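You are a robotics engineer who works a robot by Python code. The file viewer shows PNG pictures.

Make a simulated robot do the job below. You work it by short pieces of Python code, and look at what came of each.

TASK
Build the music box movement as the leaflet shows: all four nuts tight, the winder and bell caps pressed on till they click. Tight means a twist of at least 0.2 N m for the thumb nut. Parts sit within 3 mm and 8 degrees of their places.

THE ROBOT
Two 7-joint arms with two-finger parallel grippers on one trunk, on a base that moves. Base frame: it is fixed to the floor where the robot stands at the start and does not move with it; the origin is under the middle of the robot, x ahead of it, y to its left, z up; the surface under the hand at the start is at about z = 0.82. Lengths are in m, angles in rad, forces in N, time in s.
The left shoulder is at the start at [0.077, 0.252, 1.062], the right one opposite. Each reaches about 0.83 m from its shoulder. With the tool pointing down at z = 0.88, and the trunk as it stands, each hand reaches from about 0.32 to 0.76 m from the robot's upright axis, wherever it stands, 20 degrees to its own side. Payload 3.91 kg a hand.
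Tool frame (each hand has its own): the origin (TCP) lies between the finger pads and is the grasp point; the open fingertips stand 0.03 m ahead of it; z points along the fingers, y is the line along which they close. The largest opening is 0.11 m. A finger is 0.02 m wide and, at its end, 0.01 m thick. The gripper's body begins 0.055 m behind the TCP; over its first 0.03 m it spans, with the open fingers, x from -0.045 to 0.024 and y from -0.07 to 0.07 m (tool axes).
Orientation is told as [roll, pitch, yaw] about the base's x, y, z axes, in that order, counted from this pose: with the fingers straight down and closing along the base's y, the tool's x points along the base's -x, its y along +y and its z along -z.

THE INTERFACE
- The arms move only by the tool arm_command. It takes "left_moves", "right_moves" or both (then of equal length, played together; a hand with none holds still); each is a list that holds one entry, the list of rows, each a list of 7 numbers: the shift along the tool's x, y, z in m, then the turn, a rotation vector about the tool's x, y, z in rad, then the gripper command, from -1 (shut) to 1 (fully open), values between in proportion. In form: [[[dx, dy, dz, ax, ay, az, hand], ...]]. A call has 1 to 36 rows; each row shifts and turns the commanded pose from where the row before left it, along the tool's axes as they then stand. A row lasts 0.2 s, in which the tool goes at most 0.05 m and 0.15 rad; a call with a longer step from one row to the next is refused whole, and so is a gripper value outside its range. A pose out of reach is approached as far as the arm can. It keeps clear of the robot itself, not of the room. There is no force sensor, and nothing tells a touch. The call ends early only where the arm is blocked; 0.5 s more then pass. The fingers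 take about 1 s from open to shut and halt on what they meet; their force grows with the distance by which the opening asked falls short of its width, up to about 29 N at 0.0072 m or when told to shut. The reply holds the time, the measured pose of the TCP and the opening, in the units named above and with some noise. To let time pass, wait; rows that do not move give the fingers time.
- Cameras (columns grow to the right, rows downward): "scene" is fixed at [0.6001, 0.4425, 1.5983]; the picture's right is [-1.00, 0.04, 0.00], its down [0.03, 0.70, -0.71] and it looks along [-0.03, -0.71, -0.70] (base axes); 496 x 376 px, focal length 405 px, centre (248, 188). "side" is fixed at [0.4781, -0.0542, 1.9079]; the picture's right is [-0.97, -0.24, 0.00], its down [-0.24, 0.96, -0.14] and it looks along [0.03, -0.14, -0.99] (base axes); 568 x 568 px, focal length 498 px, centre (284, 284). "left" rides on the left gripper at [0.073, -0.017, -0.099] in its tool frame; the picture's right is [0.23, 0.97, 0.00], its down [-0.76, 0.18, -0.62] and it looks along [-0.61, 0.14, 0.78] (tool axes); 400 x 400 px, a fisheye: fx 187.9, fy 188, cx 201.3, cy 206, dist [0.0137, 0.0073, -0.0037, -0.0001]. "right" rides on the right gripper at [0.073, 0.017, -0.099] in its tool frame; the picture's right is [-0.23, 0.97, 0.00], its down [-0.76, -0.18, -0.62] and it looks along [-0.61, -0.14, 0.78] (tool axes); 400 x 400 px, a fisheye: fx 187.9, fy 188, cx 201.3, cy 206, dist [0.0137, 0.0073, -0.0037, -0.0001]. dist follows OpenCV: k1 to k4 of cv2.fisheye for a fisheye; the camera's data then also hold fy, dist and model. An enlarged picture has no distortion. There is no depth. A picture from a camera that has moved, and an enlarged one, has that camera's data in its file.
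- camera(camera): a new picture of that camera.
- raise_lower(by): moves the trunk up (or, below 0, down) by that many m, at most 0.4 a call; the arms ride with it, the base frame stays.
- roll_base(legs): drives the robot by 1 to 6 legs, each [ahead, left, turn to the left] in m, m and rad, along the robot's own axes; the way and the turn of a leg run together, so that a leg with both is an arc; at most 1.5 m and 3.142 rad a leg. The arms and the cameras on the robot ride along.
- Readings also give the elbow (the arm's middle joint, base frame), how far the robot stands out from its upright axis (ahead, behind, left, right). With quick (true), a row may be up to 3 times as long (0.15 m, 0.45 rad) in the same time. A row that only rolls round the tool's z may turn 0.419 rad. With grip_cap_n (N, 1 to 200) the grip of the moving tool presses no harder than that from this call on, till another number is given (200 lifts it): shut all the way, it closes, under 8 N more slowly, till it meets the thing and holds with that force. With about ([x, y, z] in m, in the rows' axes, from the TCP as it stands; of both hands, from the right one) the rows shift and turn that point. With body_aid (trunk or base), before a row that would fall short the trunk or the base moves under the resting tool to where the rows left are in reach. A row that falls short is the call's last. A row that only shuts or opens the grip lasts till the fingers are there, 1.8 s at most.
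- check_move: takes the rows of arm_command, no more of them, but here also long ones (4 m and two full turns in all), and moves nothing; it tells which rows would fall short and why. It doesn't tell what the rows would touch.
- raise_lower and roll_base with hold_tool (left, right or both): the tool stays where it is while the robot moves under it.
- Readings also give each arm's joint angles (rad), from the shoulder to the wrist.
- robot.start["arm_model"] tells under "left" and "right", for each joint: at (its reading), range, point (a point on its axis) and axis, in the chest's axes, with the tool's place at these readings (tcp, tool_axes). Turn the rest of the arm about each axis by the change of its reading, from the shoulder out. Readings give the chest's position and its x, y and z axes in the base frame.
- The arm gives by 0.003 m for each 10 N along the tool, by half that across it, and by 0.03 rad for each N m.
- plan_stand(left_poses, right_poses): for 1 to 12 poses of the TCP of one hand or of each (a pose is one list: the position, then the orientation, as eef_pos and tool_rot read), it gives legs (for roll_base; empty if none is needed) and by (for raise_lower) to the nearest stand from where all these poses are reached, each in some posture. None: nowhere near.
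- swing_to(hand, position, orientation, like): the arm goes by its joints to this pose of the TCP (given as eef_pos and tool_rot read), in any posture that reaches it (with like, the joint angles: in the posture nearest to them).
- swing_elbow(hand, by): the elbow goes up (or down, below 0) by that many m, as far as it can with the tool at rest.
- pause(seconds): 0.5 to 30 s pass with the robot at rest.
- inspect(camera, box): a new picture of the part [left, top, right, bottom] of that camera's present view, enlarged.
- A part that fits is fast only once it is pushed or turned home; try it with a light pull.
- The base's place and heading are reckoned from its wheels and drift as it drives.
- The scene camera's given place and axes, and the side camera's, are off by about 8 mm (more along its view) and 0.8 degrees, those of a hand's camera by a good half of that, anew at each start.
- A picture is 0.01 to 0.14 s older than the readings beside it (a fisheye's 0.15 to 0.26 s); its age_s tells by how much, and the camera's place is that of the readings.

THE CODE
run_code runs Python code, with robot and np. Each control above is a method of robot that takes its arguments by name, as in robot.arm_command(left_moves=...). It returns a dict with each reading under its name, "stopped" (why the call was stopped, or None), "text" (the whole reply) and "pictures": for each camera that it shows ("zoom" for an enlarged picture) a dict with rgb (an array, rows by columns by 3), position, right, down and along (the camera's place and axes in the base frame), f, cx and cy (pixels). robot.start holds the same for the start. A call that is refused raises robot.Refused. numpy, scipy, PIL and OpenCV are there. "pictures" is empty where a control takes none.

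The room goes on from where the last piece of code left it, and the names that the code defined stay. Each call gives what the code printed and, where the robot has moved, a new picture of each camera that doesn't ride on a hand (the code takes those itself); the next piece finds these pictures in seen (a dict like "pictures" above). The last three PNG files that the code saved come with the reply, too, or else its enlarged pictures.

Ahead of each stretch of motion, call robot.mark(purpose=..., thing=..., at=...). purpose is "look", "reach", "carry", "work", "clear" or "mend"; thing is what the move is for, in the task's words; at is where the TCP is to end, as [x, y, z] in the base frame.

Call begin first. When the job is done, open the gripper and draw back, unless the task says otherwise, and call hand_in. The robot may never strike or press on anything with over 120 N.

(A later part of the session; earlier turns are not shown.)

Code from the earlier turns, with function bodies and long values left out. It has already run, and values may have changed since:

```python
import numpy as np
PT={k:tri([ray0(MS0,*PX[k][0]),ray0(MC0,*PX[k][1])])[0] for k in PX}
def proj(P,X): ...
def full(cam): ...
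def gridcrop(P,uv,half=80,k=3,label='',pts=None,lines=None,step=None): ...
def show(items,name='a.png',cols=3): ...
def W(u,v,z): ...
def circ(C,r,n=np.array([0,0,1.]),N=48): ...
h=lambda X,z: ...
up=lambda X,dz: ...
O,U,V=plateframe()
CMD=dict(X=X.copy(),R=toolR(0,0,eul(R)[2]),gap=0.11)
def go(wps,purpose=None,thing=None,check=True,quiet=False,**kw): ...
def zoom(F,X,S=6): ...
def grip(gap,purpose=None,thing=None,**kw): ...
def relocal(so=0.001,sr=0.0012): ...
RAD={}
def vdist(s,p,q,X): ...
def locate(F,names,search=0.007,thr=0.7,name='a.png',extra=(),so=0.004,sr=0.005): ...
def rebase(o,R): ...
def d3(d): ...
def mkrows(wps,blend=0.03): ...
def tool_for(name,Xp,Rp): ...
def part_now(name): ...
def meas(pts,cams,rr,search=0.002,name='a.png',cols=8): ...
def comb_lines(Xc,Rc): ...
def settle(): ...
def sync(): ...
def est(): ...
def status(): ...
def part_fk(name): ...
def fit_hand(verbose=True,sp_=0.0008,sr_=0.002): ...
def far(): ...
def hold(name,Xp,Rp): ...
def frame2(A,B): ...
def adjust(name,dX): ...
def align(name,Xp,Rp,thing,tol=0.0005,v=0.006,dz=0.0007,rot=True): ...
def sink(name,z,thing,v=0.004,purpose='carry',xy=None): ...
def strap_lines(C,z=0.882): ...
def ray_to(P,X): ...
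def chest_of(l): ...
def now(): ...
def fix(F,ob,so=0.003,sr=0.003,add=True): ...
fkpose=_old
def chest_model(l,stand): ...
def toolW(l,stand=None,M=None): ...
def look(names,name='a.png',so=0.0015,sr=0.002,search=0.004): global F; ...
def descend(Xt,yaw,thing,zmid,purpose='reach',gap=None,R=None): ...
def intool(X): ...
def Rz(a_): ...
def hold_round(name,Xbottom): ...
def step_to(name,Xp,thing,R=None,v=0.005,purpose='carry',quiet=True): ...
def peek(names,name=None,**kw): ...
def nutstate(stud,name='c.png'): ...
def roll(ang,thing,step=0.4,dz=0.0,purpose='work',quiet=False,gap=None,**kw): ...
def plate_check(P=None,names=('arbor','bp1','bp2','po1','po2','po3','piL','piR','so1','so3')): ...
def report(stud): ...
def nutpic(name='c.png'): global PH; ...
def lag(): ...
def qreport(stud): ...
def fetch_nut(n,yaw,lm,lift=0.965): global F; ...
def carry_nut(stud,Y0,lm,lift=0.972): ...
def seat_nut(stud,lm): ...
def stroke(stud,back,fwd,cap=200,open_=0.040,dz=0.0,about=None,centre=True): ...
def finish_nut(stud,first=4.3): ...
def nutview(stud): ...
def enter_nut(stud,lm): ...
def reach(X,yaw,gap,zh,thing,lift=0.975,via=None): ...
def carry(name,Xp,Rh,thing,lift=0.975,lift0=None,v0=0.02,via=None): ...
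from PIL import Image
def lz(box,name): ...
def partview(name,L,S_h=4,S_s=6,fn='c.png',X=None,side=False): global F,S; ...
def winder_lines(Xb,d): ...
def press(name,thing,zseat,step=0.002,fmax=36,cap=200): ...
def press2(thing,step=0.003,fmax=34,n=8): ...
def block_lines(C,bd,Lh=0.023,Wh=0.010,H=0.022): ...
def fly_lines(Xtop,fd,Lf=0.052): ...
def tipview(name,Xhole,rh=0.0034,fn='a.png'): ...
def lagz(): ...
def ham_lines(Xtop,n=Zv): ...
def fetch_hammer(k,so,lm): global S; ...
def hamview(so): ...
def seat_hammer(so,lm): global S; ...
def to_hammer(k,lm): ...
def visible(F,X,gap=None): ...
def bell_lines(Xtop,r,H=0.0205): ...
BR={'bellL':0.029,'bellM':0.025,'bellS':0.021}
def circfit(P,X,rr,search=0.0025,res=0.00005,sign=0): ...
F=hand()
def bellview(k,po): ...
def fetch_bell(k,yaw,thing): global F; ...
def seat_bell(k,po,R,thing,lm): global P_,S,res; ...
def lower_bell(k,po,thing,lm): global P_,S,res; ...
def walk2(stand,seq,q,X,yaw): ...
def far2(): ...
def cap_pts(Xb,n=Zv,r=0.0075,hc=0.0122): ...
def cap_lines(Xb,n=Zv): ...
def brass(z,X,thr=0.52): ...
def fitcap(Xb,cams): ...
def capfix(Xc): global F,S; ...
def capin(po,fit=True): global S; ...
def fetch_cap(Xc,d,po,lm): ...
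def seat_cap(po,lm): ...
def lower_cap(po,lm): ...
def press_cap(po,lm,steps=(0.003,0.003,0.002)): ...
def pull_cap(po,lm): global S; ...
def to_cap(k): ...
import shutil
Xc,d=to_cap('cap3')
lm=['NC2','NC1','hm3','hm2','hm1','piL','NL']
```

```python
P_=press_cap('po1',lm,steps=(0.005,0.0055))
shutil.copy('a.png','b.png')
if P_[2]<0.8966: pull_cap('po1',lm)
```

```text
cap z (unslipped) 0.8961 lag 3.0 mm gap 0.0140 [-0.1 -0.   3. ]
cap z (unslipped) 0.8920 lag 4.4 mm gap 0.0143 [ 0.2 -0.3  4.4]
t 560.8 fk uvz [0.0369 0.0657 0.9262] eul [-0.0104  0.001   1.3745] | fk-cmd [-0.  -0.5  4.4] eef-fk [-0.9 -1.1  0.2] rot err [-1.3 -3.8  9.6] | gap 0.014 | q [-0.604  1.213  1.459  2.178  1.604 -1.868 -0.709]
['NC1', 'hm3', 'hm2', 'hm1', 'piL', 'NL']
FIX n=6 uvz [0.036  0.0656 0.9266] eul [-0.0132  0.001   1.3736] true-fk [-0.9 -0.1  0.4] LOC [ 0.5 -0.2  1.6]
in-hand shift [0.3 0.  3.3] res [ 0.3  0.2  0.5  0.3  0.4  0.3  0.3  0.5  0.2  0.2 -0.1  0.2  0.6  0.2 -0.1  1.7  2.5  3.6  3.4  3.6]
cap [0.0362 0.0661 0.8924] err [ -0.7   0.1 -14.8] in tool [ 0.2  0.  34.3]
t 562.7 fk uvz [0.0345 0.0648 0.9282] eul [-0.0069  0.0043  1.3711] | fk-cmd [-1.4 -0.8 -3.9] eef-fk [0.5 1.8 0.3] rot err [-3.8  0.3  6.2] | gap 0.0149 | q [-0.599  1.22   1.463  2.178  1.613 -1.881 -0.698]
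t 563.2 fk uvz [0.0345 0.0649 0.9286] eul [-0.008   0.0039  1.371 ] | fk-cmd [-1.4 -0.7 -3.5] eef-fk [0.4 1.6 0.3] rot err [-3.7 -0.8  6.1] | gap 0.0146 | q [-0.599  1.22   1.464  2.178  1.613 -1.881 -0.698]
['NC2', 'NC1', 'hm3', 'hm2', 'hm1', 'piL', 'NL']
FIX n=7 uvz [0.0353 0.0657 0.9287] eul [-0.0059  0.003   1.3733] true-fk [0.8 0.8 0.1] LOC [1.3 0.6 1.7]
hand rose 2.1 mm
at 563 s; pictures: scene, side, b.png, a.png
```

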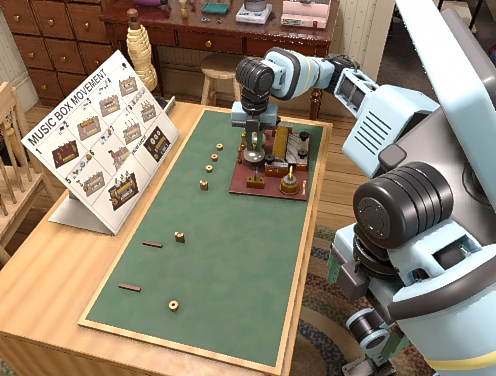

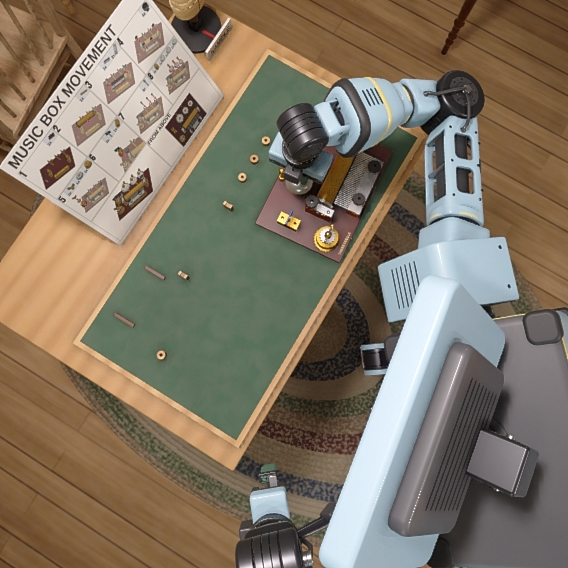

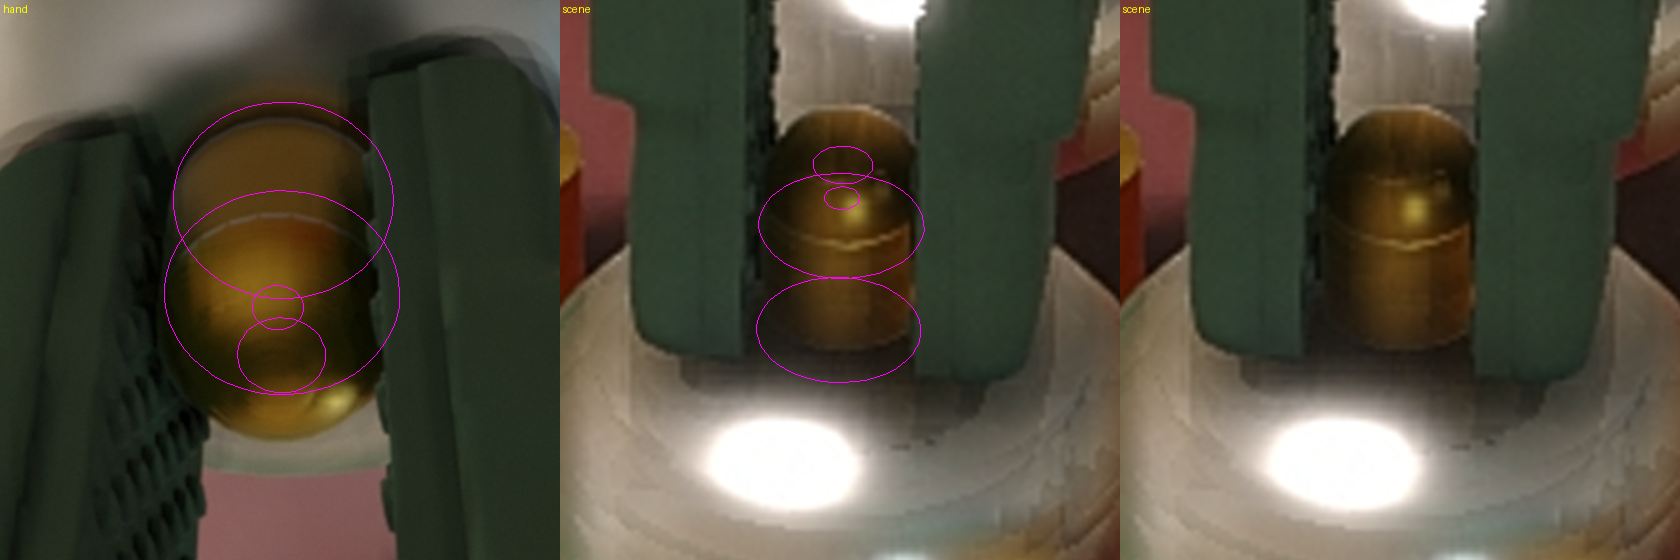

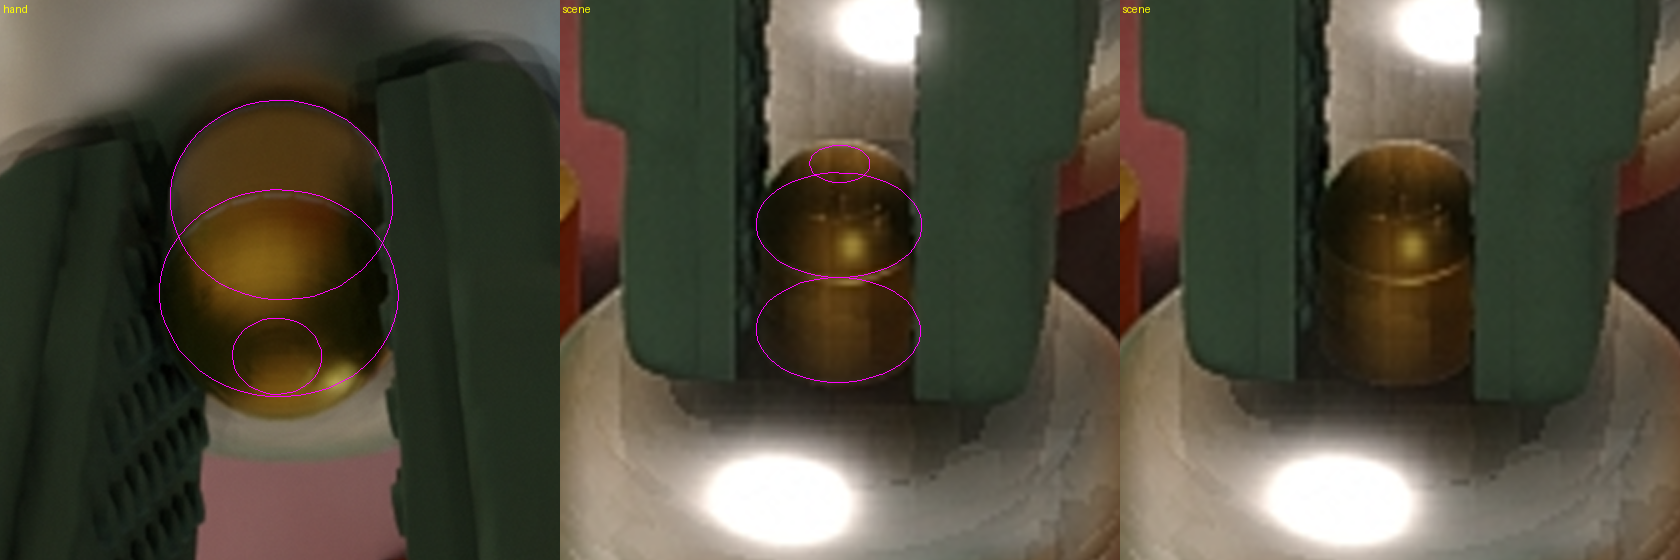

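```python
z0=fkpose()[0][2]
go([dict(X=up(CMD['X'],0.0035),v=0.002)],'work','bell cap'); settle(); peek(lm); S=full('scene'); print('hand rose %.1f mm'%((fkpose()[0][2]-z0)*1000))
Xq=h(PT['po1'],0.896); Z=[zoom(F,up(Xq,0.01),6),zoom(S,up(Xq,0.01),6)]; L=cap_lines(Xq)
show([gridcrop(Z[0],proj(Z[0],up(Xq,0.01)),140,2,'hand',lines=L),gridcrop(Z[1],proj(Z[1],up(Xq,0.006)),56,5,'scene',lines=L),gridcrop(Z[1],proj(Z[1],up(Xq,0.006)),56,5,'scene')],'a.png',3)
```

```text
t 563.9 fk uvz [0.0358 0.0656 0.9321] eul [-0.0051  0.0018  1.3734] | fk-cmd [-0.2  0.  -3.5] eef-fk [0.2 0.2 0.5] rot err [-1.   1.6  8.5] | gap 0.015 | q [-0.593  1.222  1.471  2.175  1.62  -1.892 -0.698]
t 564.4 fk uvz [0.0358 0.0658 0.9332] eul [-0.0069  0.0025  1.3741] | fk-cmd [-0.2  0.2 -2.4] eef-fk [-0.6  0.1  0.2] rot err [-2.  -0.1  9.2] | gap 0.0149 | q [-0.592  1.223  1.473  2.175  1.62  -1.894 -0.698]
['NC2', 'NC1', 'hm3', 'hm2', 'hm1', 'piL', 'NL']
FIX n=7 uvz [0.0358 0.0658 0.9329] eul [-0.0055  0.0026  1.3736] true-fk [ 0.1 -0.  -0.3] LOC [1.4 0.6 1.4]
hand rose 4.2 mm
at 564 s; pictures: scene, side, a.png
```

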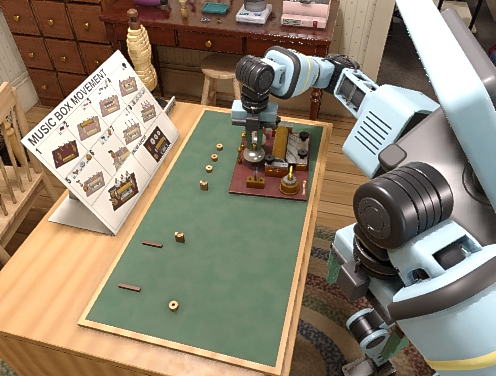

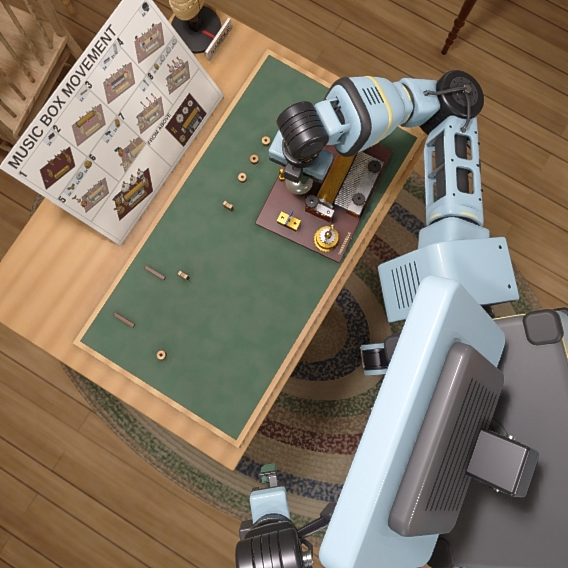

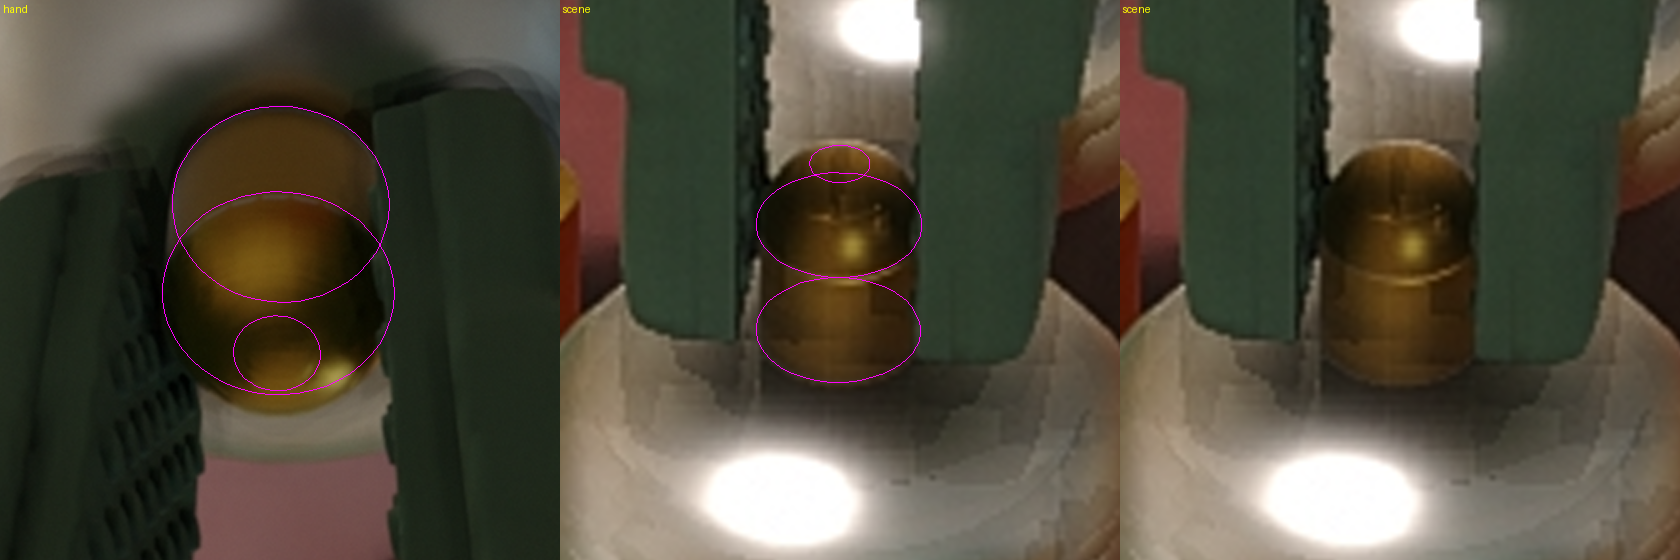

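```python
sync(); grip(0.030,'clear','bell cap',grip_cap_n=200)
X0=CMD['X'].copy()
go([dict(X=h(X0,0.975),v=0.025,b=0.012),dict(X=h(X0+0.04*U,0.995),gap=0.11,b=0.02),dict(X=np.array([0.47,-0.72,1.03]),yaw=0.9,v=0.035)],'clear','music box movement'); settle()
S=full('scene'); T_=full('side'); Xm=W(0.06,0.02,0.87)
for P,nm,s in ((S,'a.png',3.2),(T_,'b.png',3.2)):
    z=zoom(P,Xm,s); im=Image.fromarray(z['rgb']); im.resize((im.width*2,im.height*2),Image.LANCZOS).save(nm)
```

```text
t 565.0 fk uvz [0.0354 0.0641 0.9338] eul [-0.0044  0.0032  1.3751] | fk-cmd [-0.5 -1.6  0.9] eef-fk [ 0.2 -0.9 -0.7] rot err [-0.4  1.2  1.5] | gap 0.0297 | q [-0.592  1.222  1.475  2.18   1.623 -1.897 -0.695]
t 567.6 fk uvz [0.3475 0.057  1.0324] eul [ 0.0063 -0.0063  0.8975] | fk-cmd [ 1.9 -2.1  2.4] eef-fk [-0.3 -0.3 -1.2] rot err [ 8.8  1.  -2.5] | gap 0.1101 | q [-1.127  1.052  2.114  1.265  1.496 -2.018 -1.316]
t 568.1 fk uvz [0.3477 0.0579 1.0325] eul [ 0.0006 -0.0013  0.897 ] | fk-cmd [ 2.  -1.2  2.5] eef-fk [-0.4 -0.9  0.8] rot err [ 1.4 -0.3 -3. ] | gap 0.1101 | q [-1.127  1.052  2.114  1.269  1.491 -2.014 -1.314]
at 568 s; pictures: scene, side, a.png, b.png
```

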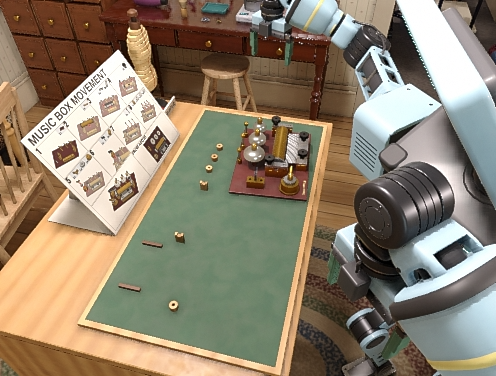

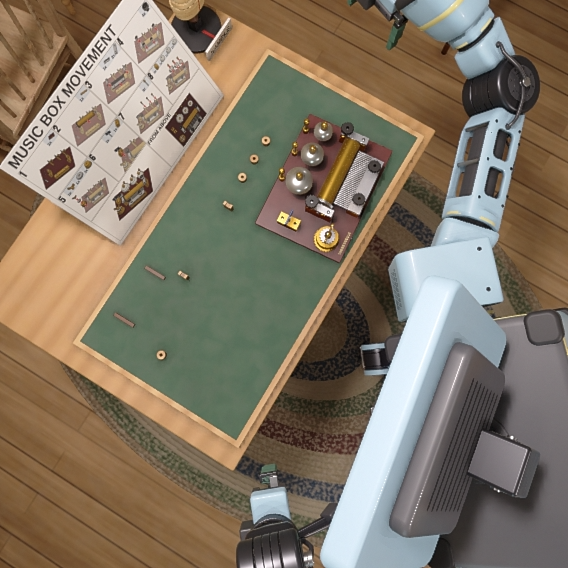

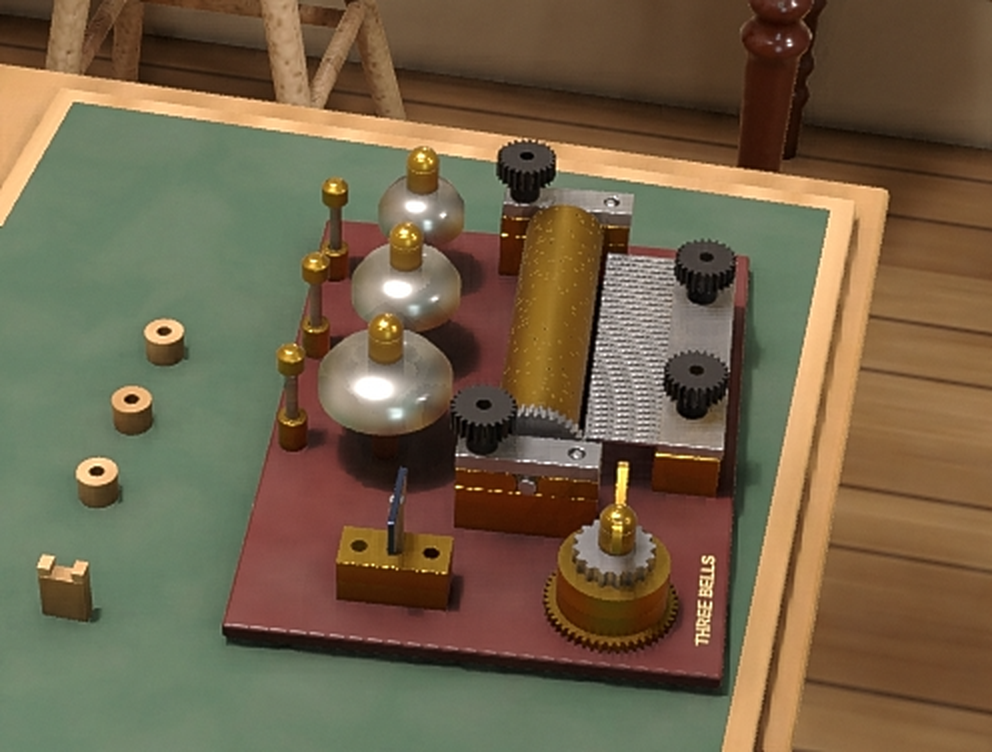

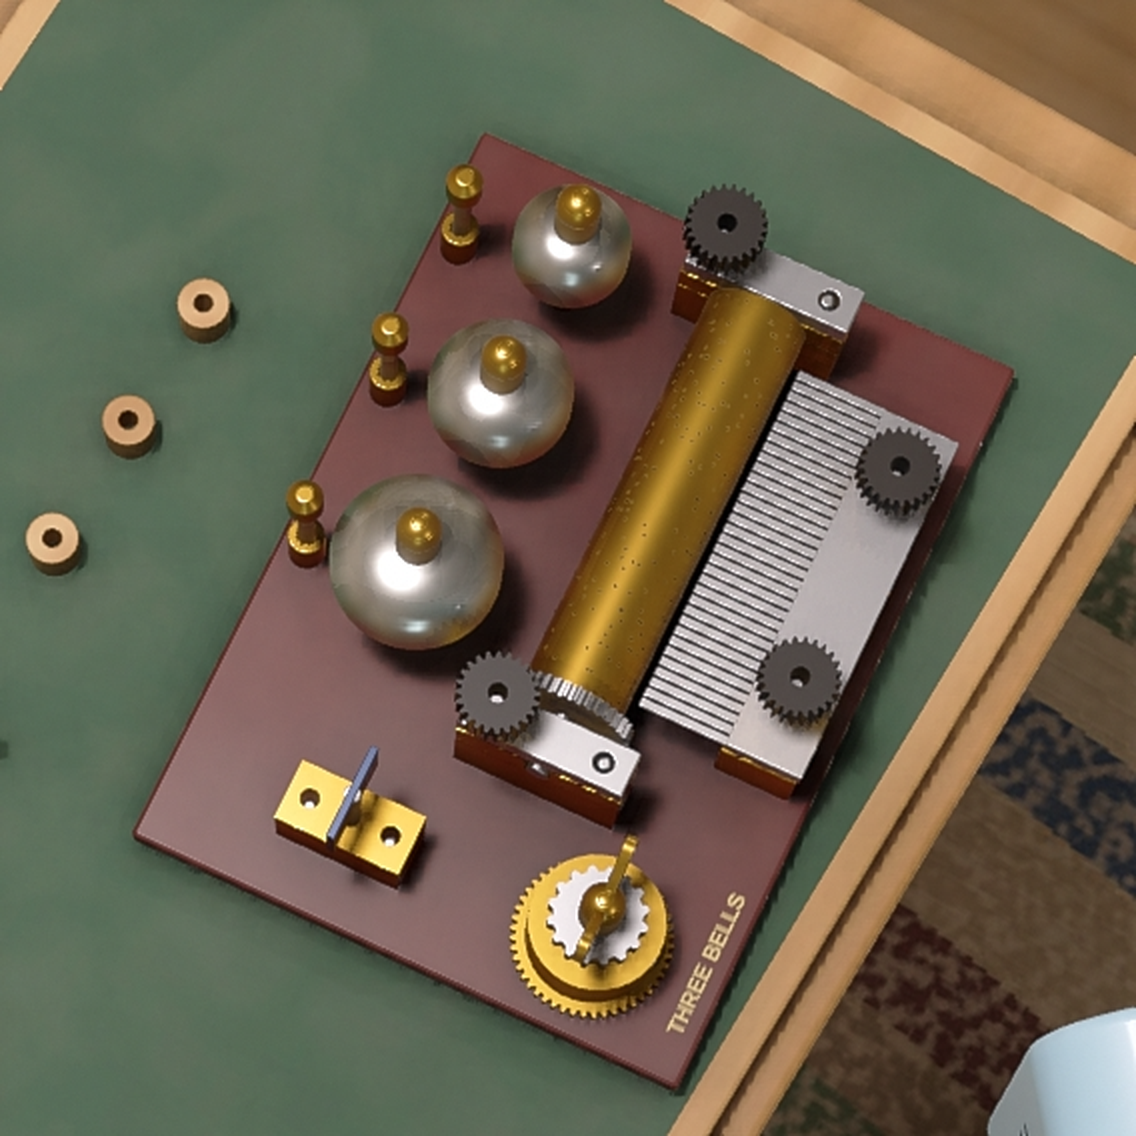

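```python
import io,contextlib
def tri_(k,X,rr,search=0.002):
    with contextlib.redirect_stdout(io.StringIO()): r=meas({k:X},[S,T_],rr,search=search,name=None)
    print(k,'off (u,v,z mm)',d3(r[k]-X) if k in r else ('side only',d3(r[(k,'side')]-X)) if (k,'side') in r else 'not seen')
for k in ('NL','NR','NC1','NC2','piL','piR','bk_1','bk_3','hm1','hm2','hm3'): tri_(k,PT[k],RAD[k])
it=[]
for po in ('po1','po2','po3'):
    Xq=h(PT[po],0.896); k={'po1':'bellL','po2':'bellM','po3':'bellS'}[po]
    for P in (S,T_): z=zoom(P,Xq,6); it.append(gridcrop(z,proj(z,Xq),100,2,k,lines=cap_lines(Xq)+bell_lines(Xq,BR[k],0.0202)[1:2]))
Xb=h(PT['arbor'],0.875)
for P in (S,T_): z=zoom(P,Xb,6); it.append(gridcrop(z,proj(z,Xb),100,2,'winder',lines=winder_lines(Xb,U)+[circ(Xb,0.0165)]))
show(it[0::2]+it[1::2],'a.png',4)
a0=robot.start['pictures']['side']['rgb']; a1=T_['rgb']; b0=robot.start['pictures']['scene']['rgb']; b1=S['rgb']
im=Image.new('RGB',(1136,568+376)); im.paste(Image.fromarray(a0),(0,0)); im.paste(Image.fromarray(a1),(568,0)); im.paste(Image.fromarray(b0),(0,568)); im.paste(Image.fromarray(b1),(568,568)); im.save('b.png')
```

```text
NL off (u,v,z mm) [ 0.4 -0.1 -0.4]
NR off (u,v,z mm) [ 0.2 -0.2 -0.2]
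NC1 off (u,v,z mm) [ 0.5 -0.1 -0.2]
NC2 off (u,v,z mm) [-0.  -0.1 -0.1]
piL off (u,v,z mm) [ 0.  -0.1 -0.2]
piR off (u,v,z mm) [ 0.1 -0.2 -0.4]
bk_1 off (u,v,z mm) [ 0.1  0.3 -0.2]
bk_3 off (u,v,z mm) [-0.1  0.3  0.1]
hm1 off (u,v,z mm) [ 0.4  0.2 -0.8]
hm2 off (u,v,z mm) ('side only', array([-0. , -0.3,  0. ]))
hm3 off (u,v,z mm) ('side only', array([-0.2, -0.4,  0. ]))
at 568 s; pictures: a.png, b.png
```

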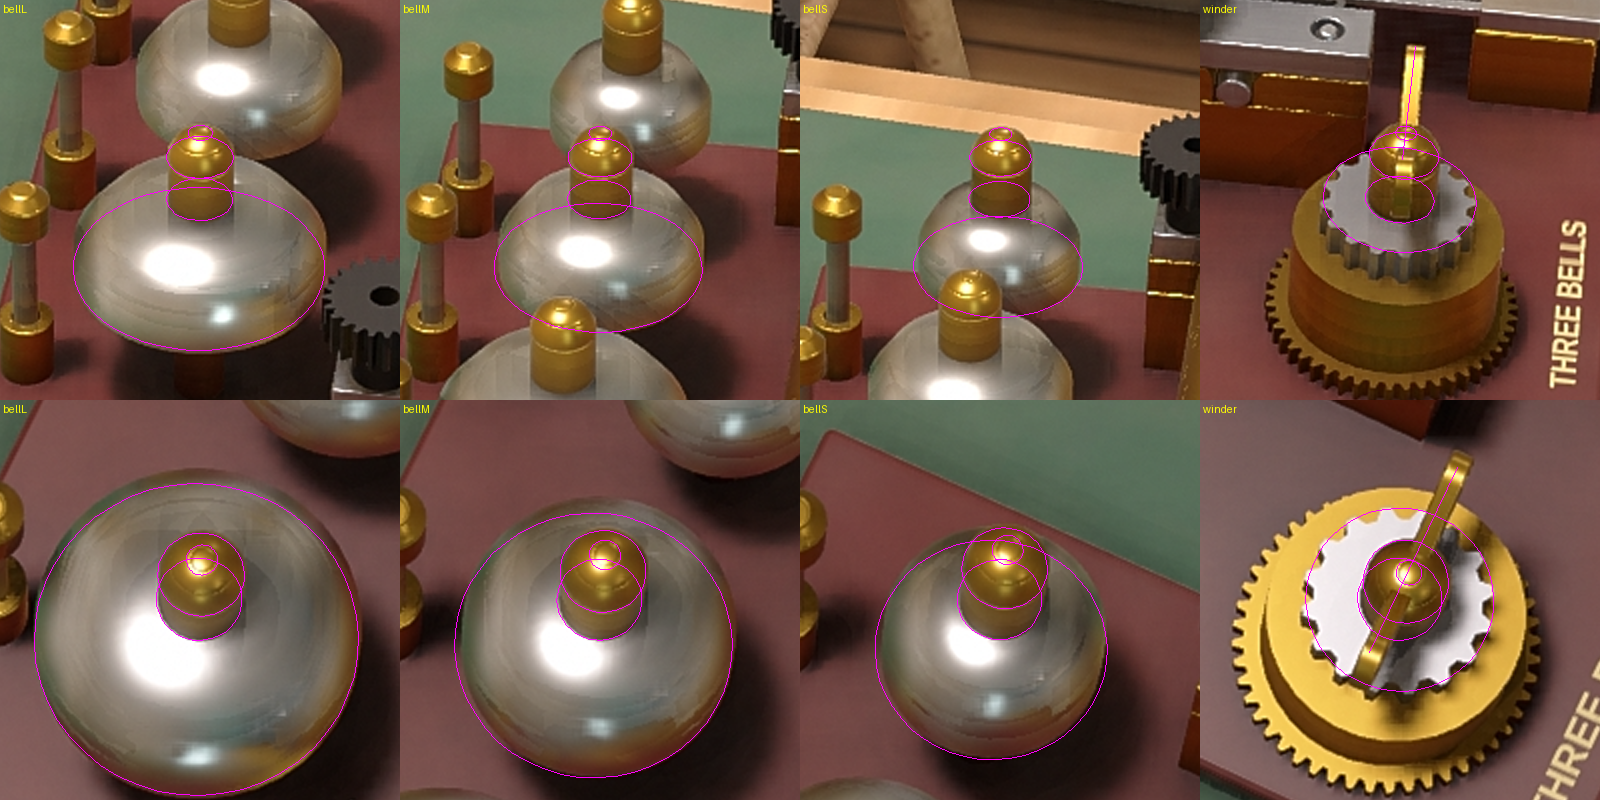

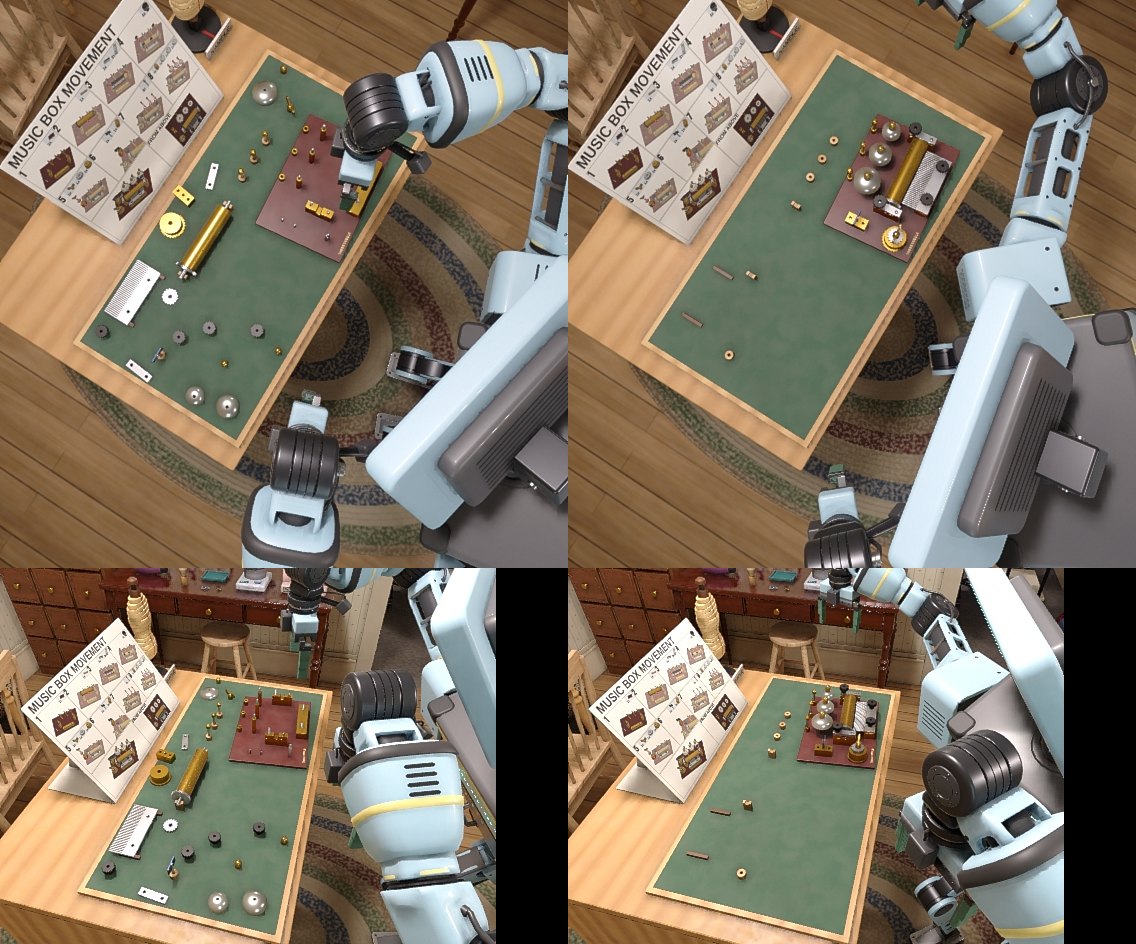

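Request:
hand_in()

```text
Handed in.
```

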